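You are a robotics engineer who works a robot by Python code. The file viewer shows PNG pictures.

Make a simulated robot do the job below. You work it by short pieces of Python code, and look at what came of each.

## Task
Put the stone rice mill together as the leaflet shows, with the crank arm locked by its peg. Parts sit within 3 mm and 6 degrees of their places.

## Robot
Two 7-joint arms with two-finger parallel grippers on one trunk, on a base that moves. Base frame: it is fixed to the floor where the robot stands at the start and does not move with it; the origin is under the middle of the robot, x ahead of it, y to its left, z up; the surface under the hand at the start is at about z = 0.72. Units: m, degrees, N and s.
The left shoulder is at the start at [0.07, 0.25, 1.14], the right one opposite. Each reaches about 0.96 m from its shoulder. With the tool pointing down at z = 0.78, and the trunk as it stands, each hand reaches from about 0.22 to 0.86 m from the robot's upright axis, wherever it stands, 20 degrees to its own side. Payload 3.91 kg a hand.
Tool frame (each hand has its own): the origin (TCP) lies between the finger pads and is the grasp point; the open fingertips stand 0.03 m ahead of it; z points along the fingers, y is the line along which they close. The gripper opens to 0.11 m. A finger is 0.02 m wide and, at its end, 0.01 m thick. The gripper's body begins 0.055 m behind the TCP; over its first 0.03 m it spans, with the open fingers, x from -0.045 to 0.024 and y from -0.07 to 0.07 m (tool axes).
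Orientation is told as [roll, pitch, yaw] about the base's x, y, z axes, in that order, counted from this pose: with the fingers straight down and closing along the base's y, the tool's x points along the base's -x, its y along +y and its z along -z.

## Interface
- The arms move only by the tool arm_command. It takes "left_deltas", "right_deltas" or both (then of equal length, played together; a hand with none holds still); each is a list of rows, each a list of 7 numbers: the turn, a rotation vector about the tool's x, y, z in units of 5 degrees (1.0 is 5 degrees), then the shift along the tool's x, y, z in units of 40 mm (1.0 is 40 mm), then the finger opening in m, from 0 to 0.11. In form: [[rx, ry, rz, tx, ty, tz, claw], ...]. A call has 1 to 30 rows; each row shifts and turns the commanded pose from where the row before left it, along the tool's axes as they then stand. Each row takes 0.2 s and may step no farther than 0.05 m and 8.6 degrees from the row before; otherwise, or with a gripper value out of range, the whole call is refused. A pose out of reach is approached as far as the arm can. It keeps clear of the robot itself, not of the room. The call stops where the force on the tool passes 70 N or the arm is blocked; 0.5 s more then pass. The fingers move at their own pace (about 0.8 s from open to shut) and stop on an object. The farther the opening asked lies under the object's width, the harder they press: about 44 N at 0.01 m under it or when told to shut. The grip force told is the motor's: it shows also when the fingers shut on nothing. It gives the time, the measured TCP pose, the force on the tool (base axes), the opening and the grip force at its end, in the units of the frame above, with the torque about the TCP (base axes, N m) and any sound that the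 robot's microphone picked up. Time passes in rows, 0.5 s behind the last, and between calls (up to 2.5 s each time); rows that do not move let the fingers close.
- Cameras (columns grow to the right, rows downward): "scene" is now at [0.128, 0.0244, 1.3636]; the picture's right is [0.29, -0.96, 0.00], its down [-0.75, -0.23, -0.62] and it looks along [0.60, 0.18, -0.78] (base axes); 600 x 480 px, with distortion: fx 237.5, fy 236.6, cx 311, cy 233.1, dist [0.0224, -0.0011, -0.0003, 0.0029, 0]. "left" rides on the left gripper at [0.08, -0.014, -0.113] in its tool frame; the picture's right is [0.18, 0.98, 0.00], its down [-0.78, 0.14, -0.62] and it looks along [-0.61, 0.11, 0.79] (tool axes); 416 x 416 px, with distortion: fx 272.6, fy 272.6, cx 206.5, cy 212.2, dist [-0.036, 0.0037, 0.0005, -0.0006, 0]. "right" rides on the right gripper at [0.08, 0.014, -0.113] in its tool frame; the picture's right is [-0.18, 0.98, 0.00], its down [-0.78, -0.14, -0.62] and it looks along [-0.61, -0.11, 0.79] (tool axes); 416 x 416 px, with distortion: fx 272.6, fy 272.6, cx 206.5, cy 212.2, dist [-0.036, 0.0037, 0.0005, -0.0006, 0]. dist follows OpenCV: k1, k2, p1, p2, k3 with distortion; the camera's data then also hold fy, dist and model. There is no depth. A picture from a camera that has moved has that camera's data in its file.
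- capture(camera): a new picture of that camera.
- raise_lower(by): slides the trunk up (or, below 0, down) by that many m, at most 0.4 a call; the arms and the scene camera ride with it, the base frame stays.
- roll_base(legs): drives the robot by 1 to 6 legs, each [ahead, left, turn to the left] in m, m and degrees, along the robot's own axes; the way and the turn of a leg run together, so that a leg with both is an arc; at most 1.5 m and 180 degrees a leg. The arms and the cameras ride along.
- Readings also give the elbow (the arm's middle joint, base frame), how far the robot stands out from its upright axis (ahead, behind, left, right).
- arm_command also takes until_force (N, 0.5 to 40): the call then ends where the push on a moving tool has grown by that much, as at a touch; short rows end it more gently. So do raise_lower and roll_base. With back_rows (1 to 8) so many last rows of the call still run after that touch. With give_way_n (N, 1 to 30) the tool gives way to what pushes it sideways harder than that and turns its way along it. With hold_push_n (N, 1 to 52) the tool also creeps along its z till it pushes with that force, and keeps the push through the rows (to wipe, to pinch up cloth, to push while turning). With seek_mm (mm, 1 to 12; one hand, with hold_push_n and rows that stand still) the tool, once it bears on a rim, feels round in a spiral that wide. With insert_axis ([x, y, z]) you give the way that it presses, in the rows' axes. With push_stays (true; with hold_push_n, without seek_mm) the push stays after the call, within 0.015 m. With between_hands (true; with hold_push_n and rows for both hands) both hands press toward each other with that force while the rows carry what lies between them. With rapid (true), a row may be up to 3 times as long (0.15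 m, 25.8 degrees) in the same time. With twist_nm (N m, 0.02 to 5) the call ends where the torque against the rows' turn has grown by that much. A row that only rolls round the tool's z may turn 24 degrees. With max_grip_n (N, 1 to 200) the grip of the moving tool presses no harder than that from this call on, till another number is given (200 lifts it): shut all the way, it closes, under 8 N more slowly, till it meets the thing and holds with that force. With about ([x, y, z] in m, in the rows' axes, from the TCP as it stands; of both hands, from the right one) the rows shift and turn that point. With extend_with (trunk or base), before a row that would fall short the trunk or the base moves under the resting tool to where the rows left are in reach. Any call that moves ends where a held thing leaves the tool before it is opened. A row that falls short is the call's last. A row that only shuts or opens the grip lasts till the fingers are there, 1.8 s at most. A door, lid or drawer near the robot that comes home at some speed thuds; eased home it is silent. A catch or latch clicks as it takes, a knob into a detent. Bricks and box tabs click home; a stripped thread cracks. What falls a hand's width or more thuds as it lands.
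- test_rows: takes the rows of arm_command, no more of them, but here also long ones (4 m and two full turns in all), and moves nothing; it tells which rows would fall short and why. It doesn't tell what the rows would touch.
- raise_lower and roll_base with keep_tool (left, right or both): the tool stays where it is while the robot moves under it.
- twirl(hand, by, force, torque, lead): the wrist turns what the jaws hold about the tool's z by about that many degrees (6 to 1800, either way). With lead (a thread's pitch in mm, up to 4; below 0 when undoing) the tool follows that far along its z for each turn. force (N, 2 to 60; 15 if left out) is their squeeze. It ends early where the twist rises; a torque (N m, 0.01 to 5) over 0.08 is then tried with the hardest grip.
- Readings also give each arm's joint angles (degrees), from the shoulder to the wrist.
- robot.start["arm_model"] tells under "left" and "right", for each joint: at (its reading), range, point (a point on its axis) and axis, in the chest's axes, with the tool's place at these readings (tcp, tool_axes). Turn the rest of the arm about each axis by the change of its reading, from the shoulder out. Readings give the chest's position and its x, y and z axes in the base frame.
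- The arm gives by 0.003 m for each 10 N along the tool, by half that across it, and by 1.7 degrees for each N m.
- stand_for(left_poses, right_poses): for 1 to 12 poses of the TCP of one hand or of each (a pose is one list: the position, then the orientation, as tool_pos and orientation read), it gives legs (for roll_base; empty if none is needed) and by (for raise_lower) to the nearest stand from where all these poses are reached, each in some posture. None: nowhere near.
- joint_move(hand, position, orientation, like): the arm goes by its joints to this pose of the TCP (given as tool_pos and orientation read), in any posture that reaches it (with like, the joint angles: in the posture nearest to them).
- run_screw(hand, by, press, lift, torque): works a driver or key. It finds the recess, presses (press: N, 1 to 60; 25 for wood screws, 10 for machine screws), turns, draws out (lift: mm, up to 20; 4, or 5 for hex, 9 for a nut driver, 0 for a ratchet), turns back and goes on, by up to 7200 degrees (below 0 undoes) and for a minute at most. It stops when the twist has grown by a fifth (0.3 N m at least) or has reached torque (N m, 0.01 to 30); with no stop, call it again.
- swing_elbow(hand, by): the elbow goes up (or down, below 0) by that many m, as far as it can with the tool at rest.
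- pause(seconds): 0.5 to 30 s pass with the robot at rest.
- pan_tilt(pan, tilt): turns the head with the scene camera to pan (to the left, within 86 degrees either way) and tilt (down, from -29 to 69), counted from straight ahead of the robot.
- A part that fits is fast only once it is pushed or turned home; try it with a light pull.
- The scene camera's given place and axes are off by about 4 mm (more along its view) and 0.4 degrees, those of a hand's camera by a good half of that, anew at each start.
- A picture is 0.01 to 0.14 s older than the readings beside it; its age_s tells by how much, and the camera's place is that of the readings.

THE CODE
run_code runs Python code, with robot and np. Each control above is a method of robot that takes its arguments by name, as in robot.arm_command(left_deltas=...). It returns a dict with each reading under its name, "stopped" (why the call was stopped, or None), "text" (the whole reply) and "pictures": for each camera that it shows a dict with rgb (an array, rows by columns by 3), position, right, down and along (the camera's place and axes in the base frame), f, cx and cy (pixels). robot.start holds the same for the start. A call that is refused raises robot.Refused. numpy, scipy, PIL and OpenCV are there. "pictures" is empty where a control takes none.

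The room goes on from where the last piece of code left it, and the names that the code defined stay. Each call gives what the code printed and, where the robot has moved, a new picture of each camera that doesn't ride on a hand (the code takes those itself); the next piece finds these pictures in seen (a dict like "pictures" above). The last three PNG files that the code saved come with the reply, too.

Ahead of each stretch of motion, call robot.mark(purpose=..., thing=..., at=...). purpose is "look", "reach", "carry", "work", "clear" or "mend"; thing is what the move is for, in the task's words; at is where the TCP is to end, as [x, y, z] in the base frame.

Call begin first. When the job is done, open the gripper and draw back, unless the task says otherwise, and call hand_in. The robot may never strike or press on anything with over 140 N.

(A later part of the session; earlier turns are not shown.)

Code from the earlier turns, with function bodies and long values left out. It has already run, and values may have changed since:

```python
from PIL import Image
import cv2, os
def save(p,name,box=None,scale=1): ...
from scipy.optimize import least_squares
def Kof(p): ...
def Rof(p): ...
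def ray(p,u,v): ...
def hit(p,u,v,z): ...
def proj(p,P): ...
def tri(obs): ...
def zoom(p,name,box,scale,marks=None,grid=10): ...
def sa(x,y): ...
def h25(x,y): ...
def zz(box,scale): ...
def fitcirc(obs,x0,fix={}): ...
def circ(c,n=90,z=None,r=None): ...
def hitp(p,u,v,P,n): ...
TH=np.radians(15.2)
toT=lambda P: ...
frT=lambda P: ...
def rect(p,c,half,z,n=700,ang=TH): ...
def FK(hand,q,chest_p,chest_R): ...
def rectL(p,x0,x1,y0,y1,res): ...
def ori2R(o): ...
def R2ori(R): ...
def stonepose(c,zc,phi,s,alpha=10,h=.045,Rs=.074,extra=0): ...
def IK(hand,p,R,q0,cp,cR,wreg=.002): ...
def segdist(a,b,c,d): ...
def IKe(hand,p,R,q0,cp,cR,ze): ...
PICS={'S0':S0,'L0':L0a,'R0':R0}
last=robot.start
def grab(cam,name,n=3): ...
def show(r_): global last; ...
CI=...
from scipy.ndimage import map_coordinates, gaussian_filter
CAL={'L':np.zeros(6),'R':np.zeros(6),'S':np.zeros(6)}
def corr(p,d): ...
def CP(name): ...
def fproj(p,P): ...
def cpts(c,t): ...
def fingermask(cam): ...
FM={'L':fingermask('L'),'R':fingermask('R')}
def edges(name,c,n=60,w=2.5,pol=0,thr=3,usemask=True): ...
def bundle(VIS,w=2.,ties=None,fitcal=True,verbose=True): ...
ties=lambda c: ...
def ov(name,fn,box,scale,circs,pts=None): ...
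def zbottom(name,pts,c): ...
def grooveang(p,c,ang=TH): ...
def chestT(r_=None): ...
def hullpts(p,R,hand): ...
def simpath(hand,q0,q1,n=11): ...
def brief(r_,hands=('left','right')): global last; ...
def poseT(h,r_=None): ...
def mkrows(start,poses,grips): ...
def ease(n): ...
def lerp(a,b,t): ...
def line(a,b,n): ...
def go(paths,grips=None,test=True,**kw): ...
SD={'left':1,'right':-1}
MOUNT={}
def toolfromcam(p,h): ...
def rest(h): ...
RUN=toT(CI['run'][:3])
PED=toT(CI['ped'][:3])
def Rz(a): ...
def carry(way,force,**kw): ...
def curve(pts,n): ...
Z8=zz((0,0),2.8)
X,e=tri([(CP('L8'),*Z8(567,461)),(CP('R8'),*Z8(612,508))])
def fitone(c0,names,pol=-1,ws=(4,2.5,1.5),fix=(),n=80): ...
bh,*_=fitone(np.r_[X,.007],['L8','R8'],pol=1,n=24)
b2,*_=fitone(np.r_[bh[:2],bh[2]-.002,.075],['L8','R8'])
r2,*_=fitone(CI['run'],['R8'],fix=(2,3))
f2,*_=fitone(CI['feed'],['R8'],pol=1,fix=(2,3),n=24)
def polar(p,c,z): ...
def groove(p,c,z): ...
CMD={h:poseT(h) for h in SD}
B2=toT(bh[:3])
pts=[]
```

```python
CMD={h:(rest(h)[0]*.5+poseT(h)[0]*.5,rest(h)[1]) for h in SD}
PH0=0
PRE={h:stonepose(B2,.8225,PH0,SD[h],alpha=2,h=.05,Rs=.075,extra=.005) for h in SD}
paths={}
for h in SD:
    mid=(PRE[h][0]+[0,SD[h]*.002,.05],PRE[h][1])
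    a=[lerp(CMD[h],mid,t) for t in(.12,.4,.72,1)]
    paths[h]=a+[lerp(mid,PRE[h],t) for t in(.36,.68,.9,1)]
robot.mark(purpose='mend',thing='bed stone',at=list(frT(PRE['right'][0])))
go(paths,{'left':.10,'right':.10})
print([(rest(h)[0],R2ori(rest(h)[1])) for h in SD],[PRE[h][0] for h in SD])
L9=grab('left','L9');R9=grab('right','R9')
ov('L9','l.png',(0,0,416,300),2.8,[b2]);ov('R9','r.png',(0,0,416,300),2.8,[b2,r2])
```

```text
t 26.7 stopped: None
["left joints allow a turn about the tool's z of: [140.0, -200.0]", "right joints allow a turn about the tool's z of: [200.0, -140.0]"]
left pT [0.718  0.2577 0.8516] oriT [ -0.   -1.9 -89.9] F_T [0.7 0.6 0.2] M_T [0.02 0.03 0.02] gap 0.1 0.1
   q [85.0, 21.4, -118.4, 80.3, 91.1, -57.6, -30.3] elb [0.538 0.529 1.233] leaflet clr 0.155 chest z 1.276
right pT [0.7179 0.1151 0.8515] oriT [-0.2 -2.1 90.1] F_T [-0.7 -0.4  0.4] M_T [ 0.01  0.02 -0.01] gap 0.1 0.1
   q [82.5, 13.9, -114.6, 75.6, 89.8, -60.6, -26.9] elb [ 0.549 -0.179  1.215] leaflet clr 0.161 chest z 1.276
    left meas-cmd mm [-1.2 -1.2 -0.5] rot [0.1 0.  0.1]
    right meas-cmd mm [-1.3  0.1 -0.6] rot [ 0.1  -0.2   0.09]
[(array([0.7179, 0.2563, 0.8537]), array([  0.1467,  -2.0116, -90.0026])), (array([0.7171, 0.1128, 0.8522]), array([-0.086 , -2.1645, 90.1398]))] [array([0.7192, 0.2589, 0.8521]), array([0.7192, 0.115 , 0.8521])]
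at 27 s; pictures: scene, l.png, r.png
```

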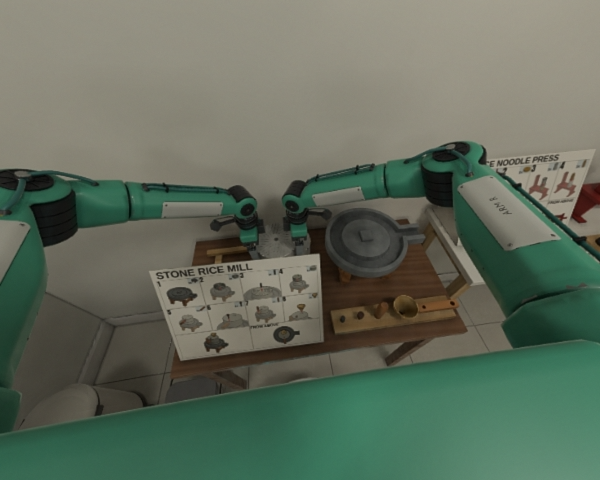

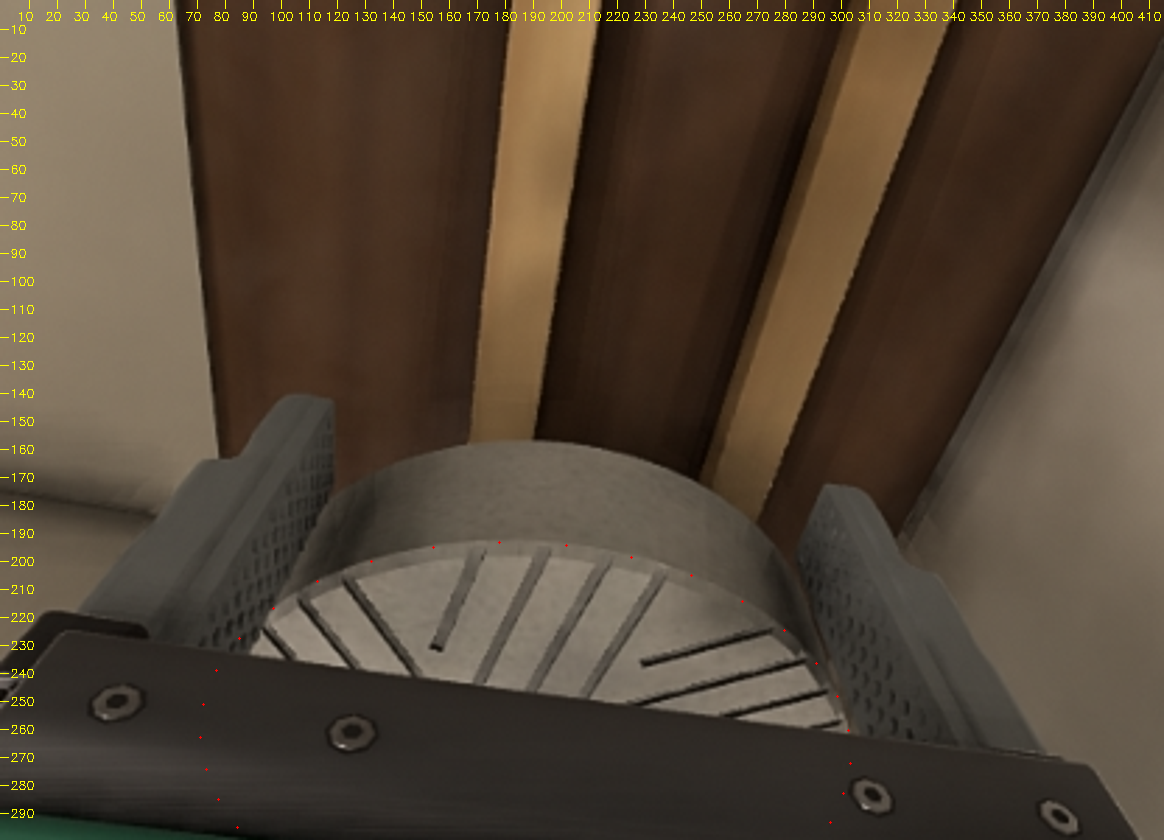

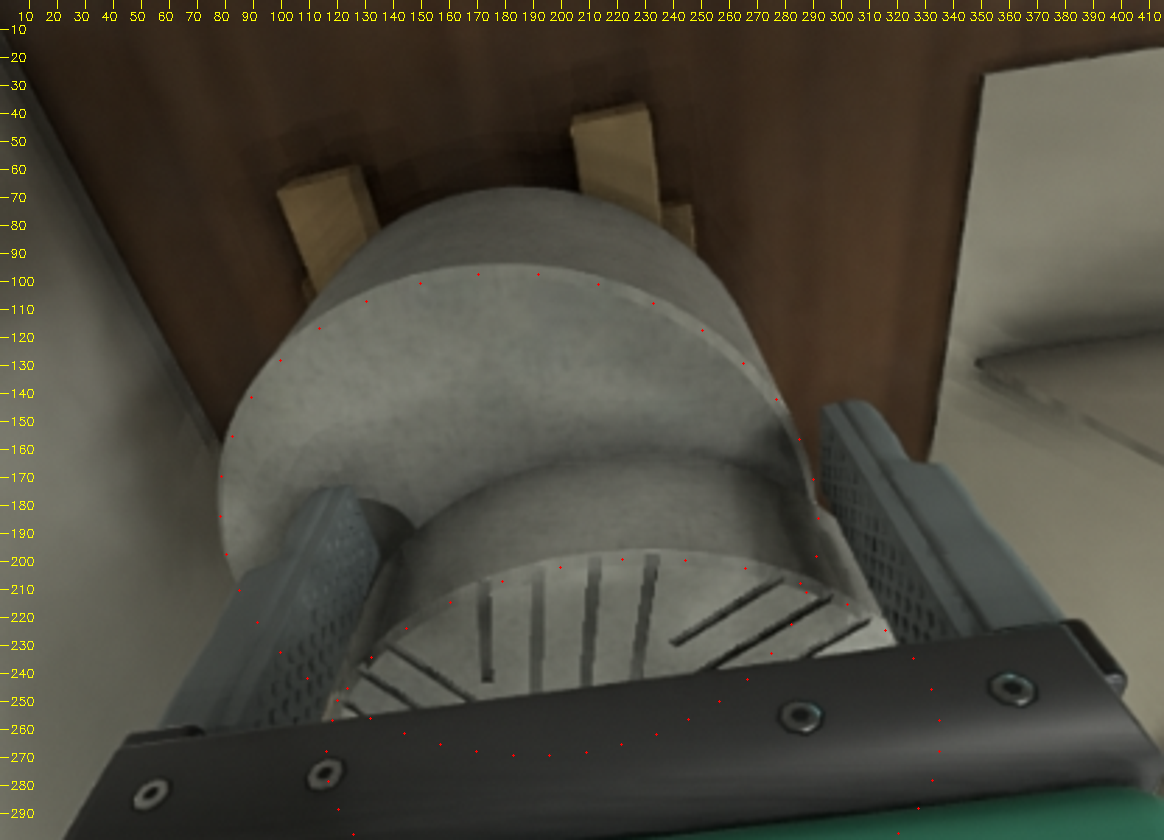

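```python
def edgerow(p,cols,v0,v1):
    g=gaussian_filter(p['rgb'].astype(float).mean(2),.7)[:,cols[0]:cols[1]].mean(1)
    d=np.abs(np.gradient(g));k=v0+d[v0:v1].argmax();a,b,c=d[k-1:k+2];return round(k+.5*(a-c)/(a-2*b+c),2)
def shift(p,q,box):
    a=p['rgb'].astype(np.float32).mean(2);b=q['rgb'].astype(np.float32).mean(2)
    a=a-gaussian_filter(a,4);b=b-gaussian_filter(b,4);x0,y0,x1,y1=box;m=25
    c=cv2.matchTemplate(b[y0-m:y1+m,x0-m:x1+m],a[y0:y1,x0:x1],cv2.TM_CCOEFF_NORMED);i,j=np.unravel_index(c.argmax(),c.shape)
    i=min(max(i,1),2*m-1);j=min(max(j,1),2*m-1)
    f=lambda a,b,c:.5*(a-c)/(a-2*b+c)
    return round(j-m+f(*c[i,j-1:j+2]),2),round(i-m+f(*c[i-1:i+2,j]),2),round(float(c.max()),2)
robot.mark(purpose='mend',thing='bed stone',at=list(frT(PRE['right'][0]+[0,0,.02])))
r_=go({h:[CMD[h]]*7 for h in SD},hold_push_n=50,between_hands=True)
La=grab('left','La',1);Ra=grab('right','Ra',1)
for h in SD:
    u=SD[h]*np.array([-np.sin(np.radians(PH0)),np.cos(np.radians(PH0)),0]);CMD[h]=(PRE[h][0]-u*.009,PRE[h][1])
ST={'c':np.array([B2[0],B2[1],0.]),'phi':0.}
if not r_['stopped']:
    r_=carry([(ST['c']+[0,0,.02*t],0) for t in ease(4)],50)
    Lb=grab('left','Lb',1);Rb=grab('right','Rb',1)
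    print('shift',shift(La,Lb,(150,180,240,225)),shift(Ra,Rb,(170,180,260,225)))
    Image.fromarray(np.vstack([np.hstack([cv2.resize(p['rgb'][110:270,60:360],None,fx=2.5,fy=2.5,interpolation=cv2.INTER_CUBIC) for p in q]) for q in((La,Ra),(Lb,Rb))])).save('a.png')
```

```text
t 28.2 stopped: None
["left joints allow a turn about the tool's z of: [140.0, -130.0]", "right joints allow a turn about the tool's z of: [130.0, -140.0]"]
left pT [0.7194 0.2503 0.8525] oriT [  0.1   1.  -90. ] F_T [-2.4 52.2  7.5] M_T [ 1.03  0.06 -0.3 ] gap 0.1019 7.6
   q [84.9, 19.0, -118.5, 78.4, 90.4, -60.3, -29.2] elb [0.539 0.514 1.233] leaflet clr 0.156 chest z 1.275
right pT [0.719  0.1222 0.8527] oriT [ 0.2  0.8 90.5] F_T [ -5.4 -48.6   6.5] M_T [-1.    0.19  0.55] gap 0.1019 8.2
   q [82.2, 11.2, -114.5, 72.7, 89.8, -63.7, -27.2] elb [ 0.548 -0.16   1.214] leaflet clr 0.161 chest z 1.275
    left meas-cmd mm [ 0.3 -8.5  0.4] rot [ 3.  -0.1  0. ]
    right meas-cmd mm [-0.2  7.2  0.6] rot [-2.8   0.19  0.5 ]
t 29.6 stopped: None
["left joints allow a turn about the tool's z of: [140.0, -130.0]", "right joints allow a turn about the tool's z of: [130.0, -140.0]"]
left pT [0.721  0.2504 0.866 ] oriT [ -0.1   1.4 -89.9] F_T [ 0.3 49.4 -8.5] M_T [ 1.15 -0.07 -0.34] gap 0.1021 9.6
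   q [86.2, 19.5, -118.0, 80.0, 90.4, -61.8, -28.3] elb [0.545 0.516 1.24 ] leaflet clr 0.167 chest z 1.275
right pT [0.7213 0.1219 0.8655] oriT [ 0.2  1.4 90.2] F_T [ -1.2 -48.4  -9.2] M_T [-1.18  0.05  0.46] gap 0.102 9.4
   q [83.5, 11.8, -114.0, 74.5, 89.6, -65.1, -26.0] elb [ 0.555 -0.164  1.221] leaflet clr 0.171 chest z 1.275
    left meas-cmd mm [ 1.8  0.6 -6.1] rot [3.4 0.1 0.1]
    right meas-cmd mm [ 2.2 -2.  -6.6] rot [-3.4   0.19  0.2 ]
rest L [0.7211 0.249  0.867 ] [ -0.    1.4 -89.9] R [0.7219 0.1202 0.8653] [ 0.2  1.3 90.3] mid [0.7215 0.1846 0.8662] sep 0.1288 axis 0.33
shift (np.float64(0.09), np.float64(-0.05), 0.94) (np.float64(-0.09), np.float64(-0.41), 0.96)
at 30 s; pictures: scene, a.png
```

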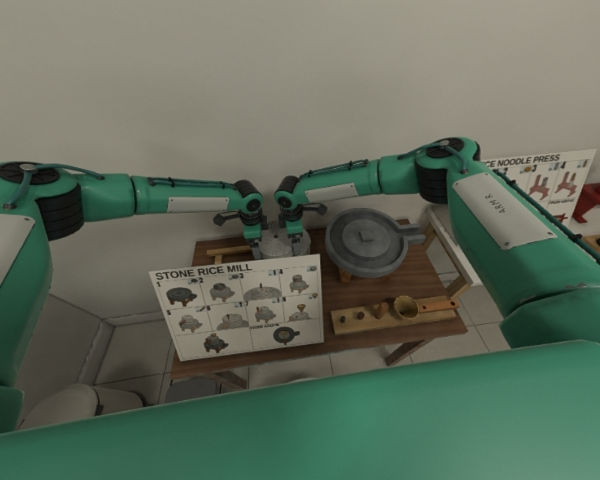

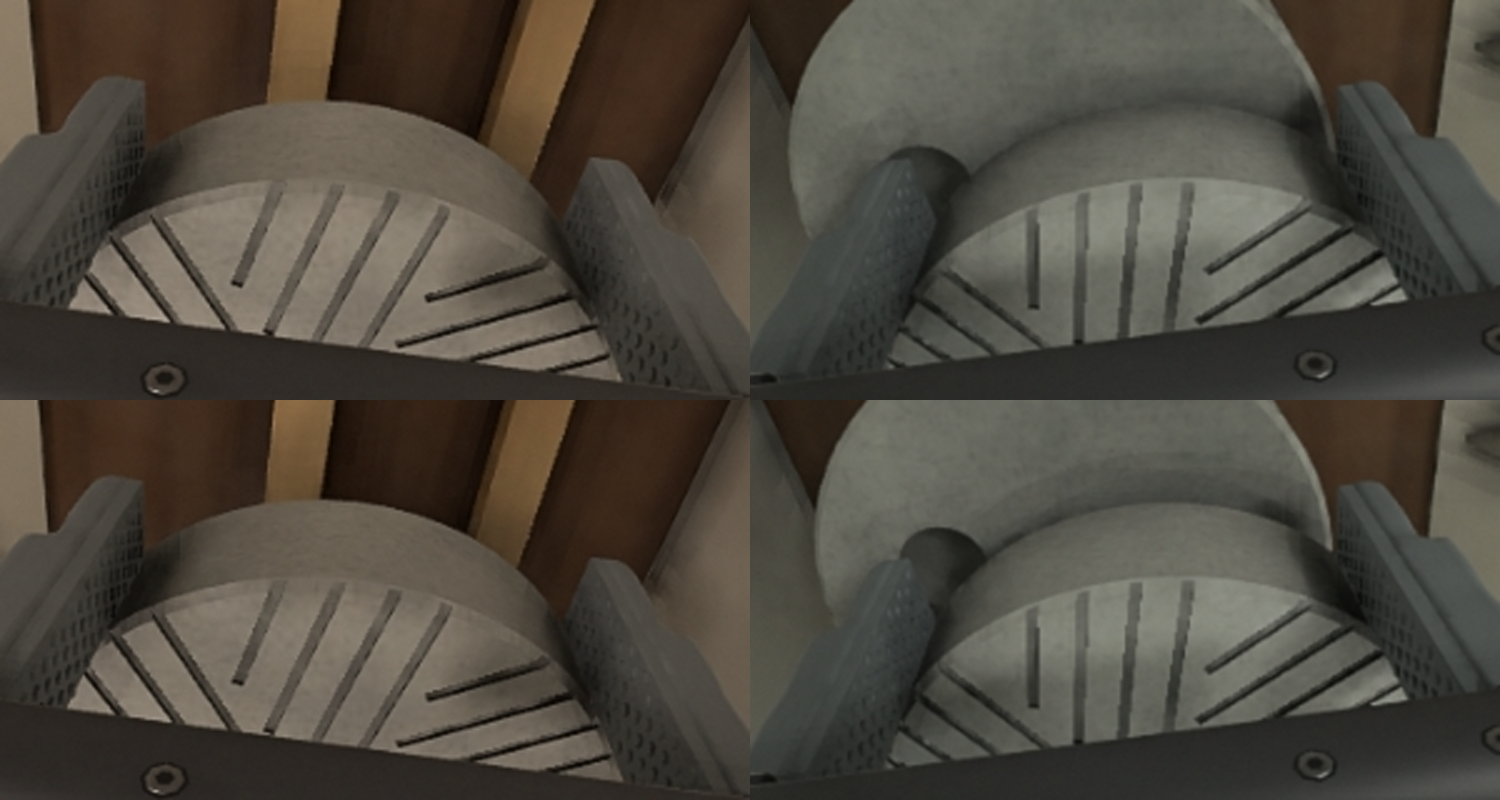

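```python
brief(robot.pause(seconds=2))
Lc=grab('left','Lc',1);Rc=grab('right','Rc',1)
print('shift',shift(Lb,Lc,(150,180,240,225)),shift(Rb,Rc,(170,180,260,225)))
```

```text
t 31.6 stopped: None
left pT [0.7207 0.2505 0.8659] oriT [ -0.1   1.4 -89.9] F_T [ 1.9 48.3 -8.5] M_T [ 1.12 -0.11 -0.33] gap 0.1021 9.6
   q [86.2, 19.5, -118.0, 80.1, 90.4, -61.7, -28.3] elb [0.545 0.517 1.24 ] leaflet clr 0.166 chest z 1.275
right pT [0.721  0.1219 0.8656] oriT [ 0.2  1.4 90.2] F_T [ -1.5 -48.5  -8.5] M_T [-1.19  0.08  0.46] gap 0.102 9.5
   q [83.5, 11.8, -114.1, 74.5, 89.6, -65.1, -26.0] elb [ 0.555 -0.164  1.221] leaflet clr 0.17 chest z 1.275
shift (np.float64(0.0), np.float64(-0.01), 0.98) (np.float64(0.01), np.float64(0.02), 1.0)
at 32 s; pictures: scene
```

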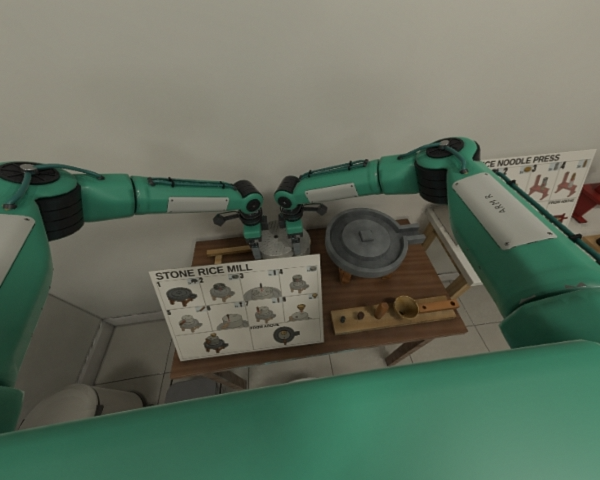

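```python
c0=ST['c'].copy()
W=curve([[*c0,0],[c0[0]-.001,c0[1]-.01,.055,.5],[c0[0]-.005,.14,.082,2]],7)
robot.mark(purpose='carry',thing='bed stone',at=list(frT([PED[0]+.015,PED[1]-.063,.93])))
r_=carry([(w[:3],w[3]) for w in W],50)
Ld=grab('left','Ld',1);Rd=grab('right','Rd',1)
sh=shift(Lb,Ld,(150,180,240,225)),shift(Rb,Rd,(170,180,260,225));print('shift',sh)
if not r_['stopped'] and max(abs(sh[0][1]),abs(sh[1][1]))<1.2:
    c0=ST['c'].copy()
    W=curve([[*c0,2],[.706,.08,.094,4.5],[PED[0]-.001,PED[1],.090,13]],15)
    r_=carry([(w[:3],w[3]) for w in W],50)
    Le=grab('left','Le');Re=grab('right','Re');Se=grab('scene','Se')
    print('shift',shift(Lb,Le,(150,180,240,225)),shift(Rb,Re,(170,180,260,225)))
    ov('Le','l.png',(0,0,416,300),2.8,[CI['ped']]);ov('Re','r.png',(0,0,416,300),2.8,[CI['ped']]);ov('Se','a.png',(290,140,450,300),7,[CI['ped']])
```

```text
t 33.3 stopped: None
["left joints allow a turn about the tool's z of: [140.0, -140.0]", "right joints allow a turn about the tool's z of: [140.0, -140.0]"]
left pT [0.7142 0.2025 0.928 ] oriT [ -0.4   1.  -88.2] F_T [ 0.2 42.1 -8.1] M_T [ 1.01  0.05 -0.38] gap 0.1028 10.9
   q [90.2, 16.9, -113.9, 82.8, 93.0, -67.3, -22.7] elb [0.551 0.497 1.268] leaflet clr 0.203 chest z 1.275
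right pT [0.7177 0.0739 0.9283] oriT [ 0.3  0.6 92.1] F_T [  0.1 -41.8  -8.8] M_T [-1.06 -0.1   0.55] gap 0.102 9.6
   q [88.7, 20.4, -111.2, 84.0, 90.6, -68.9, -28.4] elb [ 0.544 -0.224  1.257] leaflet clr 0.208 chest z 1.275
    left meas-cmd mm [ 2.2 -0.4 -6.1] rot [ 2.99  0.5  -0.2 ]
    right meas-cmd mm [ 1.3 -3.2 -5.8] rot [-2.61  0.21  0.1 ]
rest L [0.7142 0.2022 0.9293] [ -0.4   1.  -87.9] R [0.7188 0.0729 0.9281] [ 0.5  0.7 92.1] mid [0.7165 0.1375 0.9287] sep 0.1294 axis 2.03
shift ((np.float64(0.11), np.float64(0.12), 0.94), (np.float64(0.12), np.float64(0.37), 0.95))
t 36.8 stopped: None
["left joints allow a turn about the tool's z of: [160.0, -150.0]", "right joints allow a turn about the tool's z of: [140.0, -110.0]"]
left pT [ 0.6634 -0.0518  0.944 ] oriT [  0.5  -1.  -76.8] F_T [ 2.4 15.5  6.9] M_T [ 0.39 -0.    0.18] gap 0.1017 7.4
   q [84.7, -13.2, -106.1, 61.0, 92.0, -73.5, -1.9] elb [0.543 0.288 1.234] leaflet clr 0.196 chest z 1.275
right pT [ 0.6924 -0.1729  0.9419] oriT [  0.2  -2.  103.1] F_T [-0.4 -8.   2.6] M_T [-0.22  0.13  0.27] gap 0.1003 2.2
   q [88.1, 51.7, -108.4, 94.0, 89.2, -69.2, -60.9] elb [ 0.422 -0.404  1.259] leaflet clr 0.323 chest z 1.275
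    left meas-cmd mm [ 0.2 -1.2  1.9] rot [ 1.09 -0.26  0.21]
    right meas-cmd mm [ 0.9  0.3 -0.2] rot [-0.05  0.19  0.11]
rest L [ 0.6636 -0.0506  0.9465] [  0.5  -1.  -76.5] R [ 0.691  -0.1725  0.9427] [  0.2  -2.2 103.2] mid [ 0.6773 -0.1115  0.9446] sep 0.125 axis 12.64
shift (np.float64(8.35), np.float32(-25.62), 0.32) (np.float64(4.42), np.float32(-24.73), 0.52)
at 37 s; pictures: scene, l.png, r.png, a.png
```

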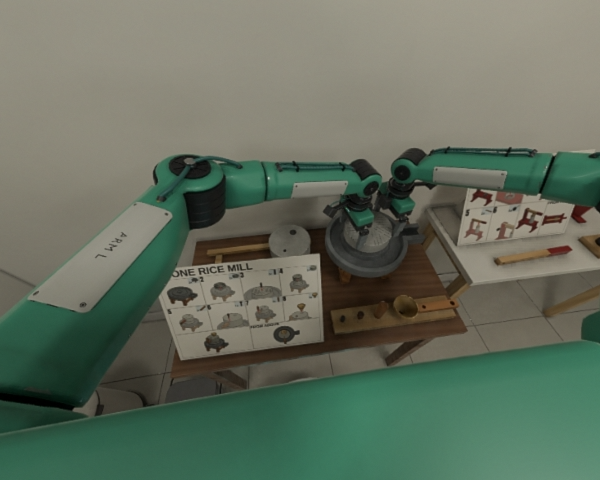

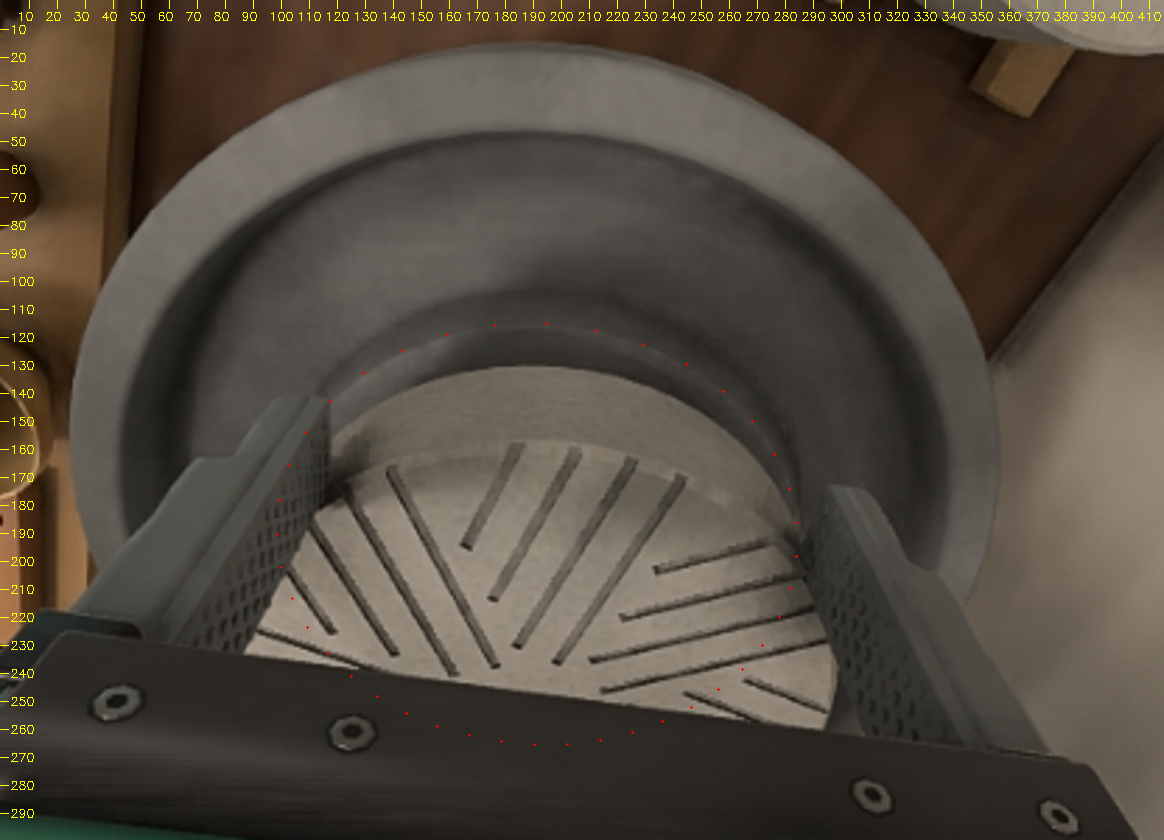

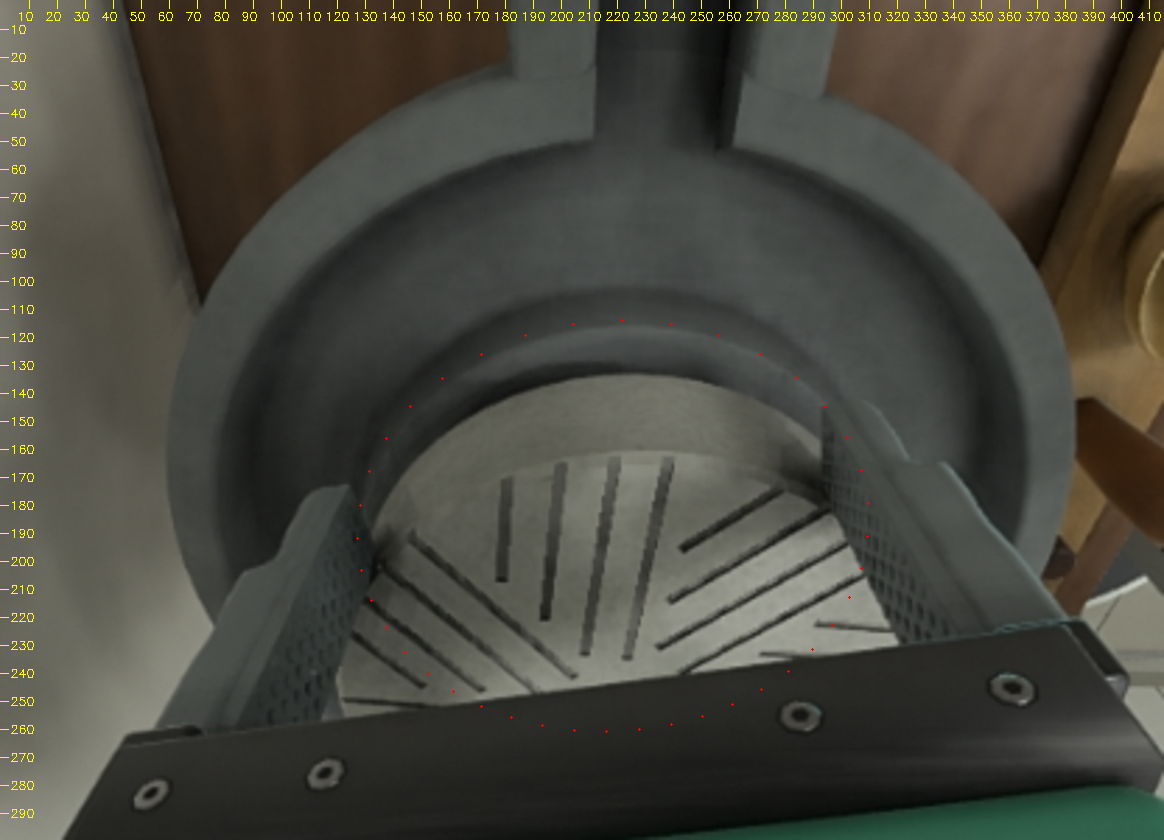

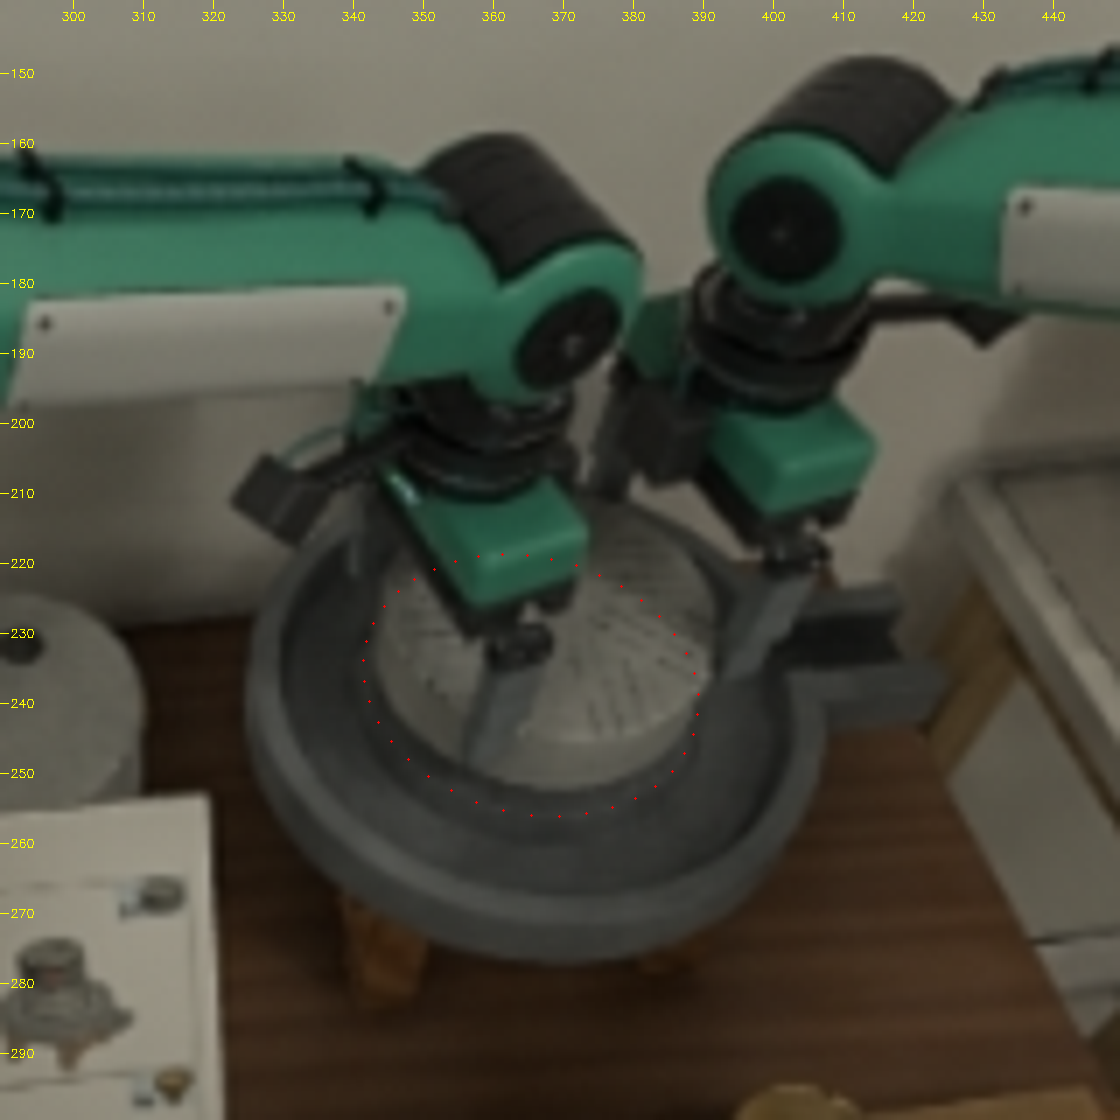

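```python
def fingermask2(cam,gap):
    m=np.ones((416,416),np.uint8);h='left' if cam=='L' else 'right'
    t,Rm=MOUNT[h];p=corr(dict(PICS[cam+'0'],position=t,right=Rm[:,0],down=Rm[:,1],along=Rm[:,2]),CAL[cam])
    for s_ in(1,-1):
        P=[[x,s_*(gap/2+y),z] for x in(-.011,.011) for y in(-.001,.016) for z in(.031,-.05)]
        cv2.fillConvexPoly(m,cv2.convexHull(fproj(p,np.array(P)).round().astype(np.int32)),0)
    poly=[(0,215),(20,223),(390,268),(416,275),(416,416),(0,416)] if cam=='L' else [(0,275),(40,263),(385,219),(416,219),(416,416),(0,416)]
    cv2.fillPoly(m,[np.array(poly,np.int32)],0);return cv2.erode(m,np.ones((5,5),np.uint8))
def setgap(g): FM['L']=fingermask2('L',g);FM['R']=fingermask2('R',g)
setgap(.101)
# groove-line model of the bed stone's top, from the sharp pictures
tmpl=rect(CP('R8'),bh,.08,bh[2],800,TH+np.radians(31.9))
Image.fromarray(tmpl).save('c.png')
c0=np.r_[CI['ped'][:2],.918,.075]
cb,n_,m=fitone(c0,['Le','Re'],pol=0,ws=(5,3,1.5),fix=(3,),n=160);print('top',toT(cb[:3]),n_,m)
c0=np.r_[cb[:2],.882,.075]
cb2,n_,m=fitone(c0,['Le','Re'],pol=-1,ws=(5,3,1.5),fix=(3,),n=160);print('bottom',toT(cb2[:3]),n_,m)
cp_,n_,m=fitone(CI['ped'],['Le','Re'],pol=-1,ws=(3,2,1.5),fix=(3,),n=160);print('ped',toT(cp_[:3]),n_,m,PED)
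ov('Le','a.png',(90,90,330,270),6,[cb,cb2,cp_]);ov('Re','b.png',(90,90,330,270),6,[cb,cb2,cp_])
Image.fromarray(np.hstack([rect(CP(k),cb,.08,cb[2]+.002,500) for k in('Le','Re','Se')])).save('c.png')
```

```text
top [ 0.6789 -0.1105  0.9232] 41 0.2296340212935327
bottom [ 0.6789 -0.1104  0.8877] 78 0.18138883153949503
ped [ 0.6788 -0.1109  0.871 ] 63 0.18218311220320463 [ 0.6784 -0.1119  0.8677]
at 37 s; pictures: a.png, b.png, c.png
```

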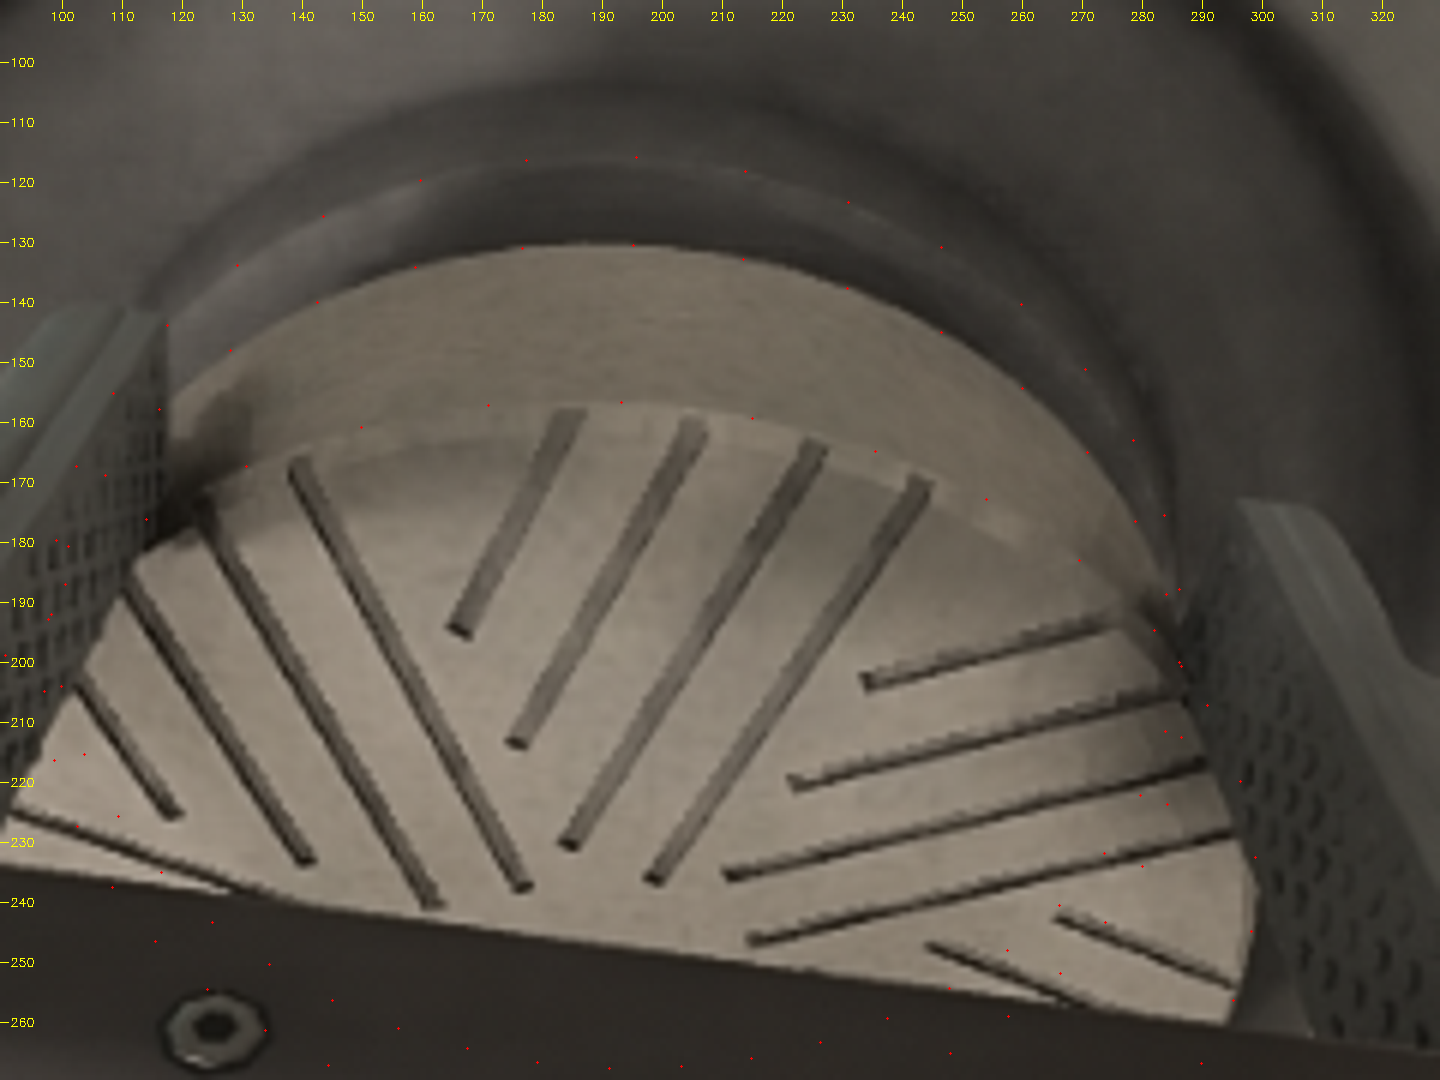

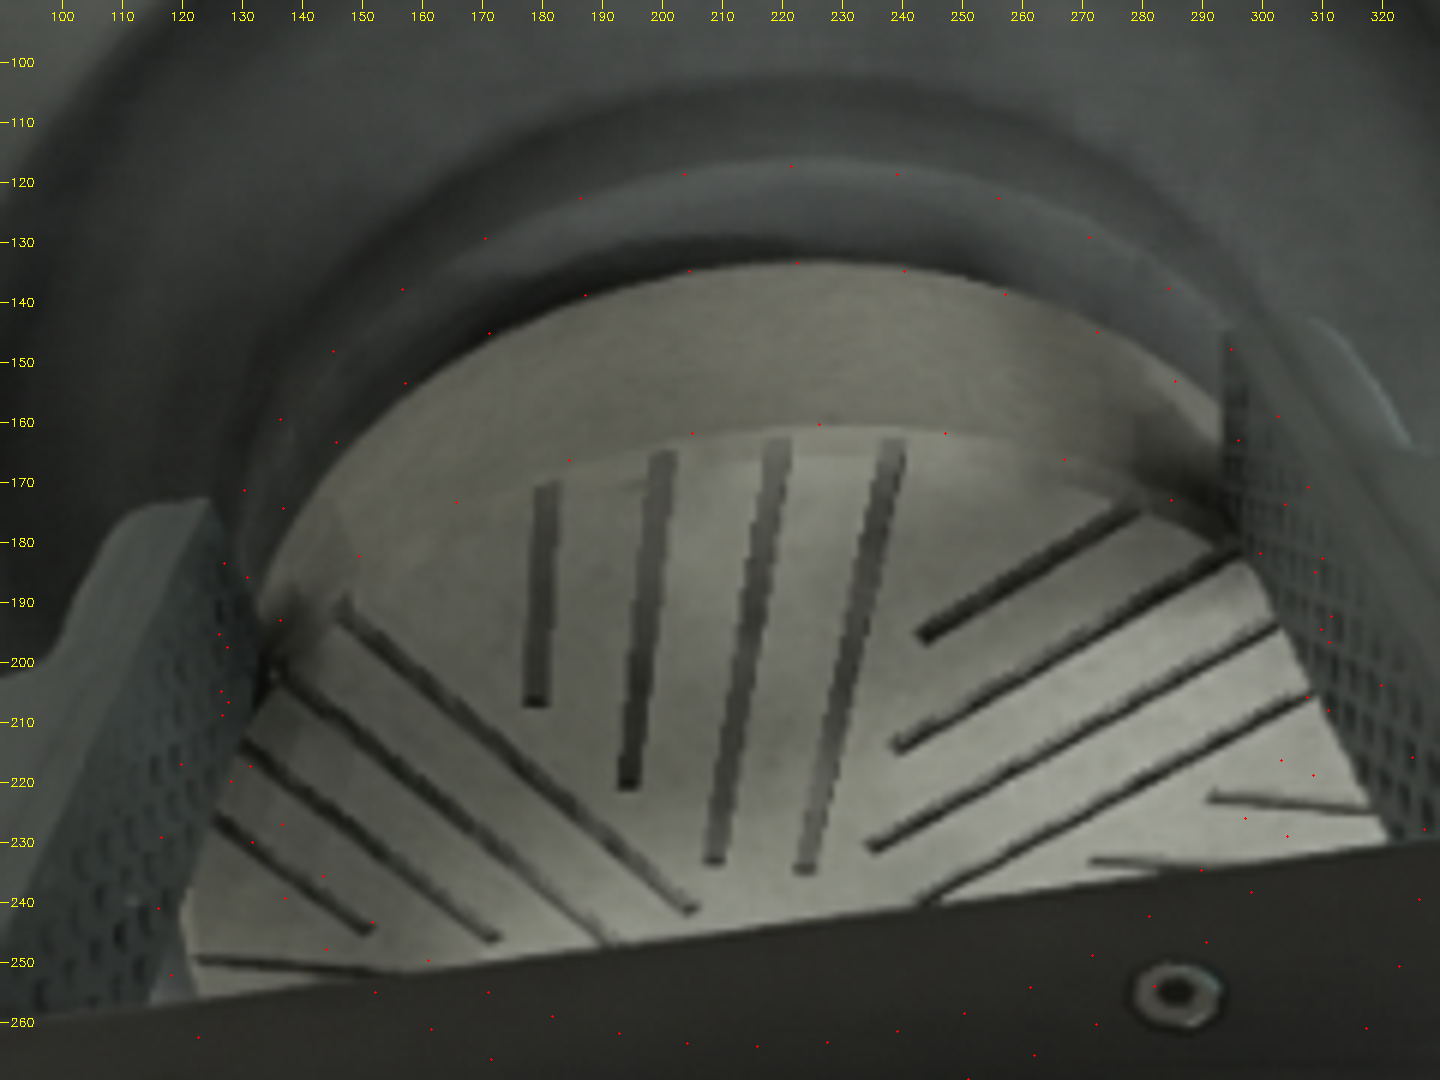

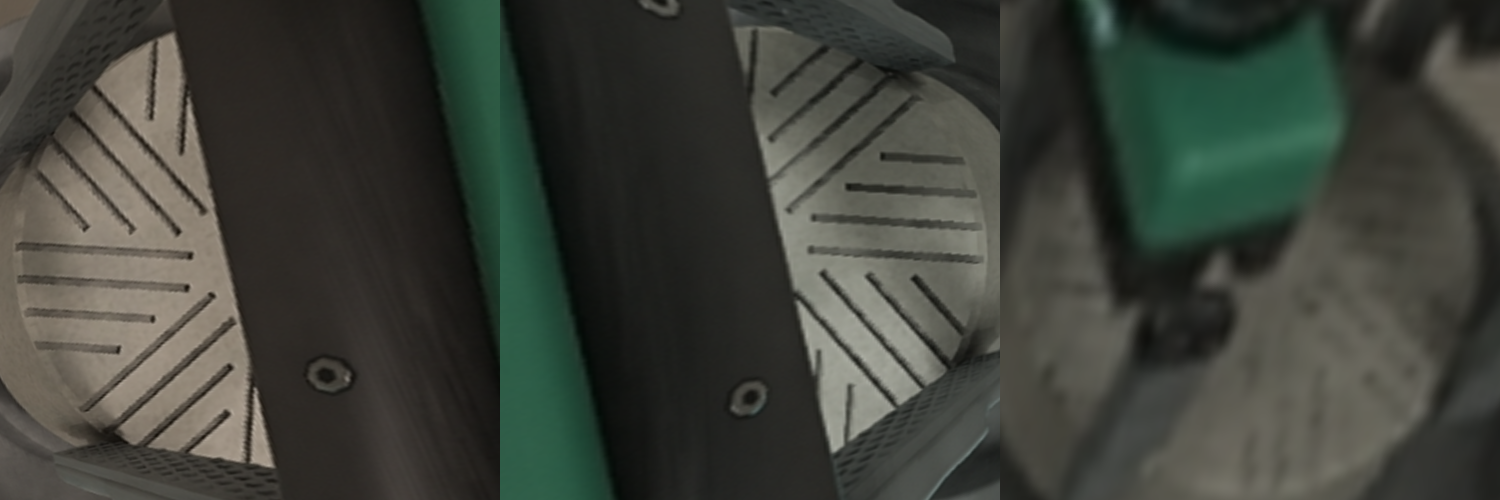

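```python
def sq(c,half,z,ang=0,n=8):
    t=np.linspace(-half,half,n);P=np.vstack([np.c_[t,t*0+half],np.c_[t,t*0-half],np.c_[t*0+half,t],np.c_[t*0-half,t]])
    P=P@Rz(ang)[:2,:2].T+c[:2];return frT(np.c_[P,np.full(len(P),z)])
ims=[]
for nm in('R0','R1','R2','S0'):
    p=CP(nm);uv=proj(p,frT(PED+[0,0,.007]))[0];w=24 if nm!='S0' else 12
    box=(int(uv[0])-w,int(uv[1])-w,int(uv[0])+w,int(uv[1])+w)
    q=dict(p);q['rgb']=np.clip((p['rgb'].astype(float)-(50 if nm!='S0' else 30))*3.2,0,255).astype(np.uint8)
    zoom(q,'t.png',box,360/w,proj(p,np.vstack([sq(PED,.018,PED[2]+.015),sq(PED,.02,PED[2],n=3)])),grid=0);ims.append(np.array(Image.open('t.png')))
Image.fromarray(np.vstack([np.hstack(ims[:2]),np.hstack(ims[2:])])).save('a.png');os.remove('t.png')
```

```text
at 37 s; pictures: a.png
```

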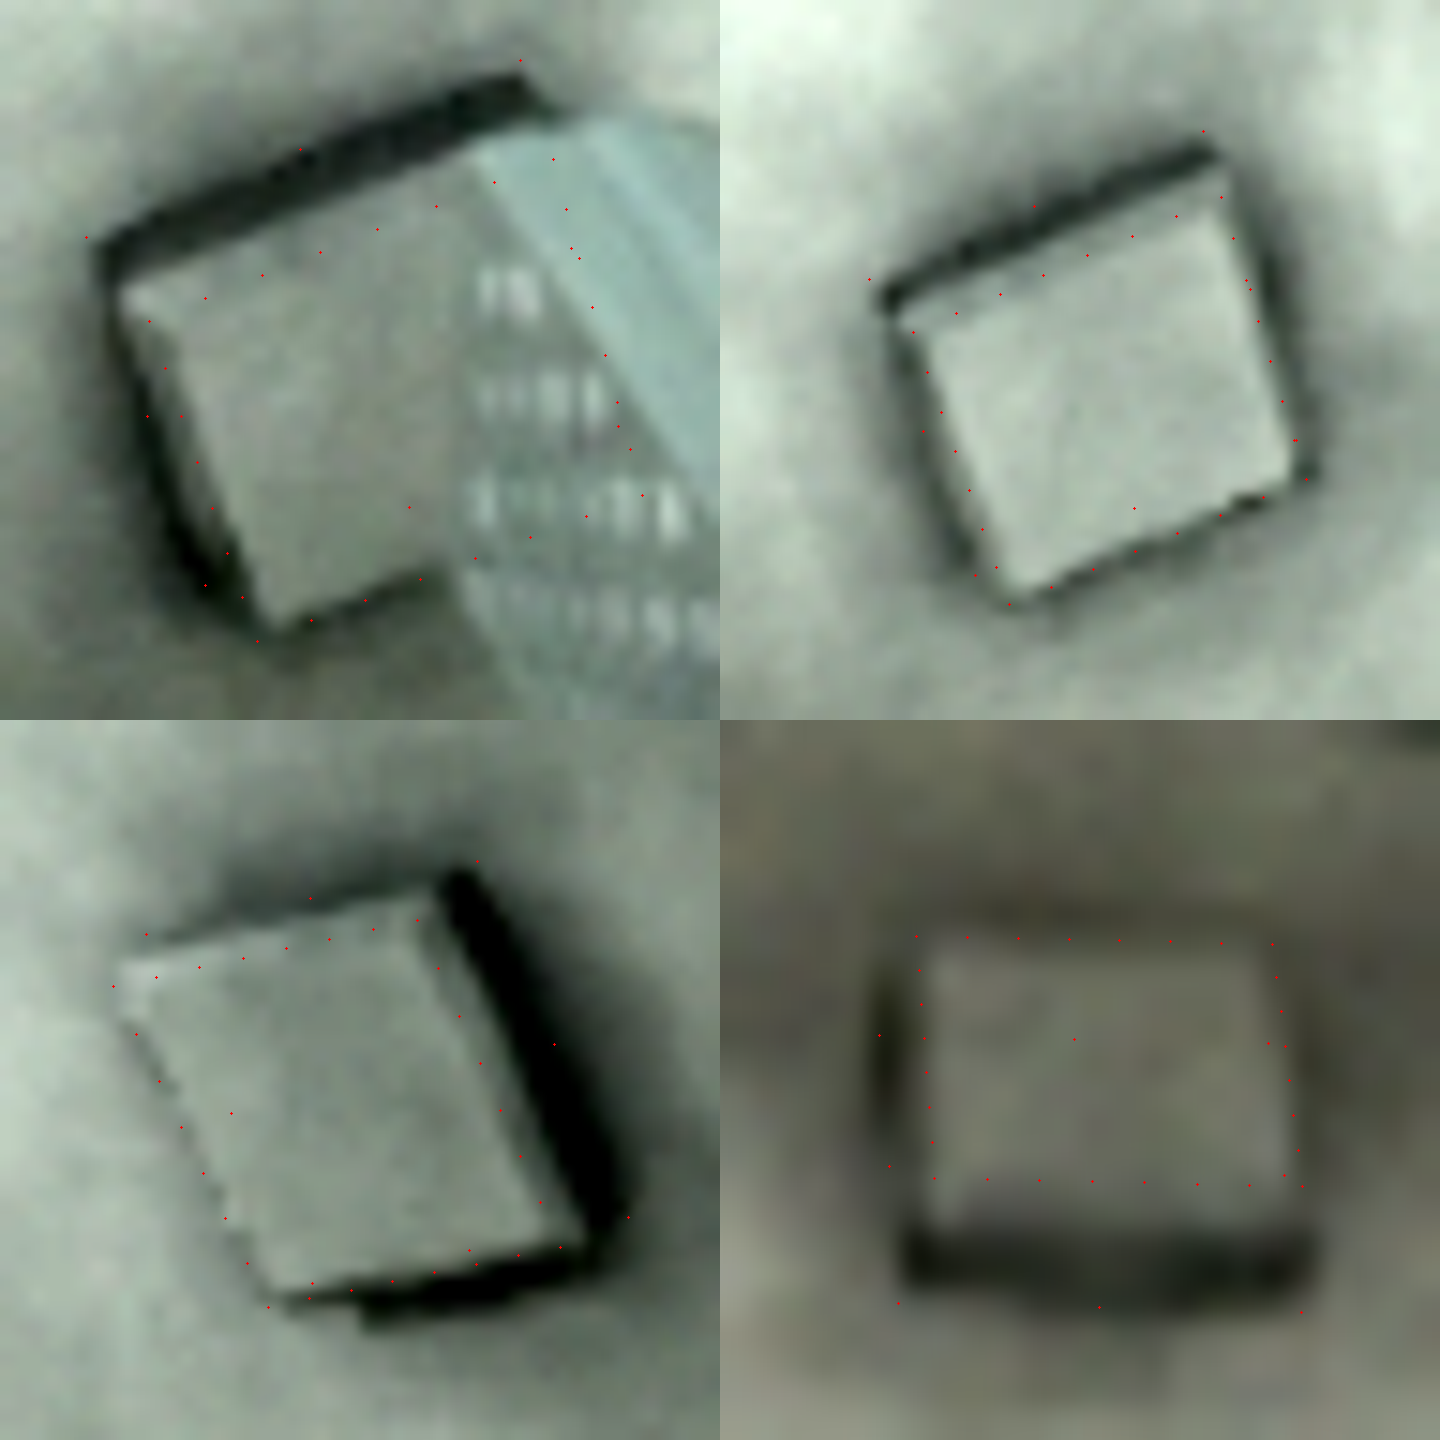

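```python
def uvec(h,phi): return SD[h]*np.array([-np.sin(np.radians(phi)),np.cos(np.radians(phi)),0])
for h in SD: CMD[h]=(CMD[h][0]-uvec(h,13)*.002,CMD[h][1])
CS=np.array([.6785,-.1112,0])
PRE={h:stonepose(CS,.8935,13,SD[h],alpha=2,h=.05,Rs=.075,extra=.004) for h in SD}
paths={}
for h in SD:
    a=(np.r_[PRE[h][0][:2],CMD[h][0][2]],PRE[h][1])
    paths[h]=[lerp(CMD[h],a,.6),lerp(a,PRE[h],.05),lerp(a,PRE[h],.4),lerp(a,PRE[h],.8),PRE[h]]
    print(robot.test_rows(**{h+'_deltas':mkrows(CMD[h],[stonepose(CS,.878,-30,SD[h],alpha=2,h=.05,Rs=.075,extra=-.01)],[.1])})['text'])
robot.mark(purpose='mend',thing='bed stone',at=list(frT(PRE['right'][0])))
go(paths)
print([(rest(h)[0],R2ori(rest(h)[1])) for h in SD],[PRE[h][0] for h in SD])
Lf=grab('left','Lf');Rf=grab('right','Rf')
cb,n_,m=fitone(cb,['Lf','Rf'],pol=0,ws=(4,3,1.5),fix=(3,),n=160);print('top',toT(cb[:3]),n_,m)
cb2,n_,m=fitone(cb2,['Lf','Rf'],pol=-1,ws=(4,3,1.5),fix=(3,),n=160);print('bottom',toT(cb2[:3]),n_,m)
cp_,n_,m=fitone(cp_,['Lf','Rf'],pol=-1,ws=(4,2,1.5),fix=(3,),n=160);print('ped',toT(cp_[:3]),n_,m,PED)
ov('Lf','a.png',(90,90,330,270),5,[cb,cb2,cp_]);ov('Rf','b.png',(90,90,330,270),5,[cb,cb2,cp_])
```

```text
every row is in reach
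every row is in reach
t 37.9 stopped: stopped in row 3 (left hand): the held thing left the tool; the commanded pose is now the measured one
["left joints allow a turn about the tool's z of: [170.0, -170.0]", "right joints allow a turn about the tool's z of: [230.0, -110.0]", 'stopped in row 3 (left hand): the held thing left the tool; the commanded pose is now the measured one']
left pT [ 0.66   -0.0498  0.9403] oriT [  0.1  -1.6 -76.9] F_T [-0.4  0.2 -0.9] M_T [-0.06 -0.   -0.02] gap 0.1002 0.1
   q [84.5, -12.0, -105.9, 62.9, 91.5, -72.6, -1.4] elb [0.546 0.294 1.233] leaflet clr 0.193 chest z 1.275
right pT [ 0.6941 -0.1791  0.9414] oriT [  0.   -2.4 102.7] F_T [ 0.  -0.3 -0.8] M_T [ 0.    0.   -0.01] gap 0.0999 0.0
   q [87.9, 52.0, -108.0, 93.5, 89.3, -69.1, -61.4] elb [ 0.422 -0.408  1.257] leaflet clr 0.329 chest z 1.275
    left meas-cmd mm [-2.5 -7.7 17.2] rot [ 0.41 -0.01  0.1 ]
    right meas-cmd mm [-0.3  1.3 18.3] rot [ 0.39  0.09 -0.3 ]
[(array([ 0.6594, -0.0494,  0.9408]), array([  0.312 ,  -1.5887, -76.8059])), (array([ 0.6944, -0.1797,  0.9405]), array([  0.001 ,  -2.4364, 102.8947]))] [array([ 0.6625, -0.0421,  0.9231]), array([ 0.6945, -0.1803,  0.9231])]
top [ 0.677  -0.1115  0.9229] 54 0.21739430569978174
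bottom [ 0.6777 -0.113   0.8838] 91 0.10000279311645824
ped [ 0.6779 -0.1112  0.8656] 79 0.27191885413298456 [ 0.6784 -0.1119  0.8677]
at 38 s; pictures: scene, a.png, b.png
```

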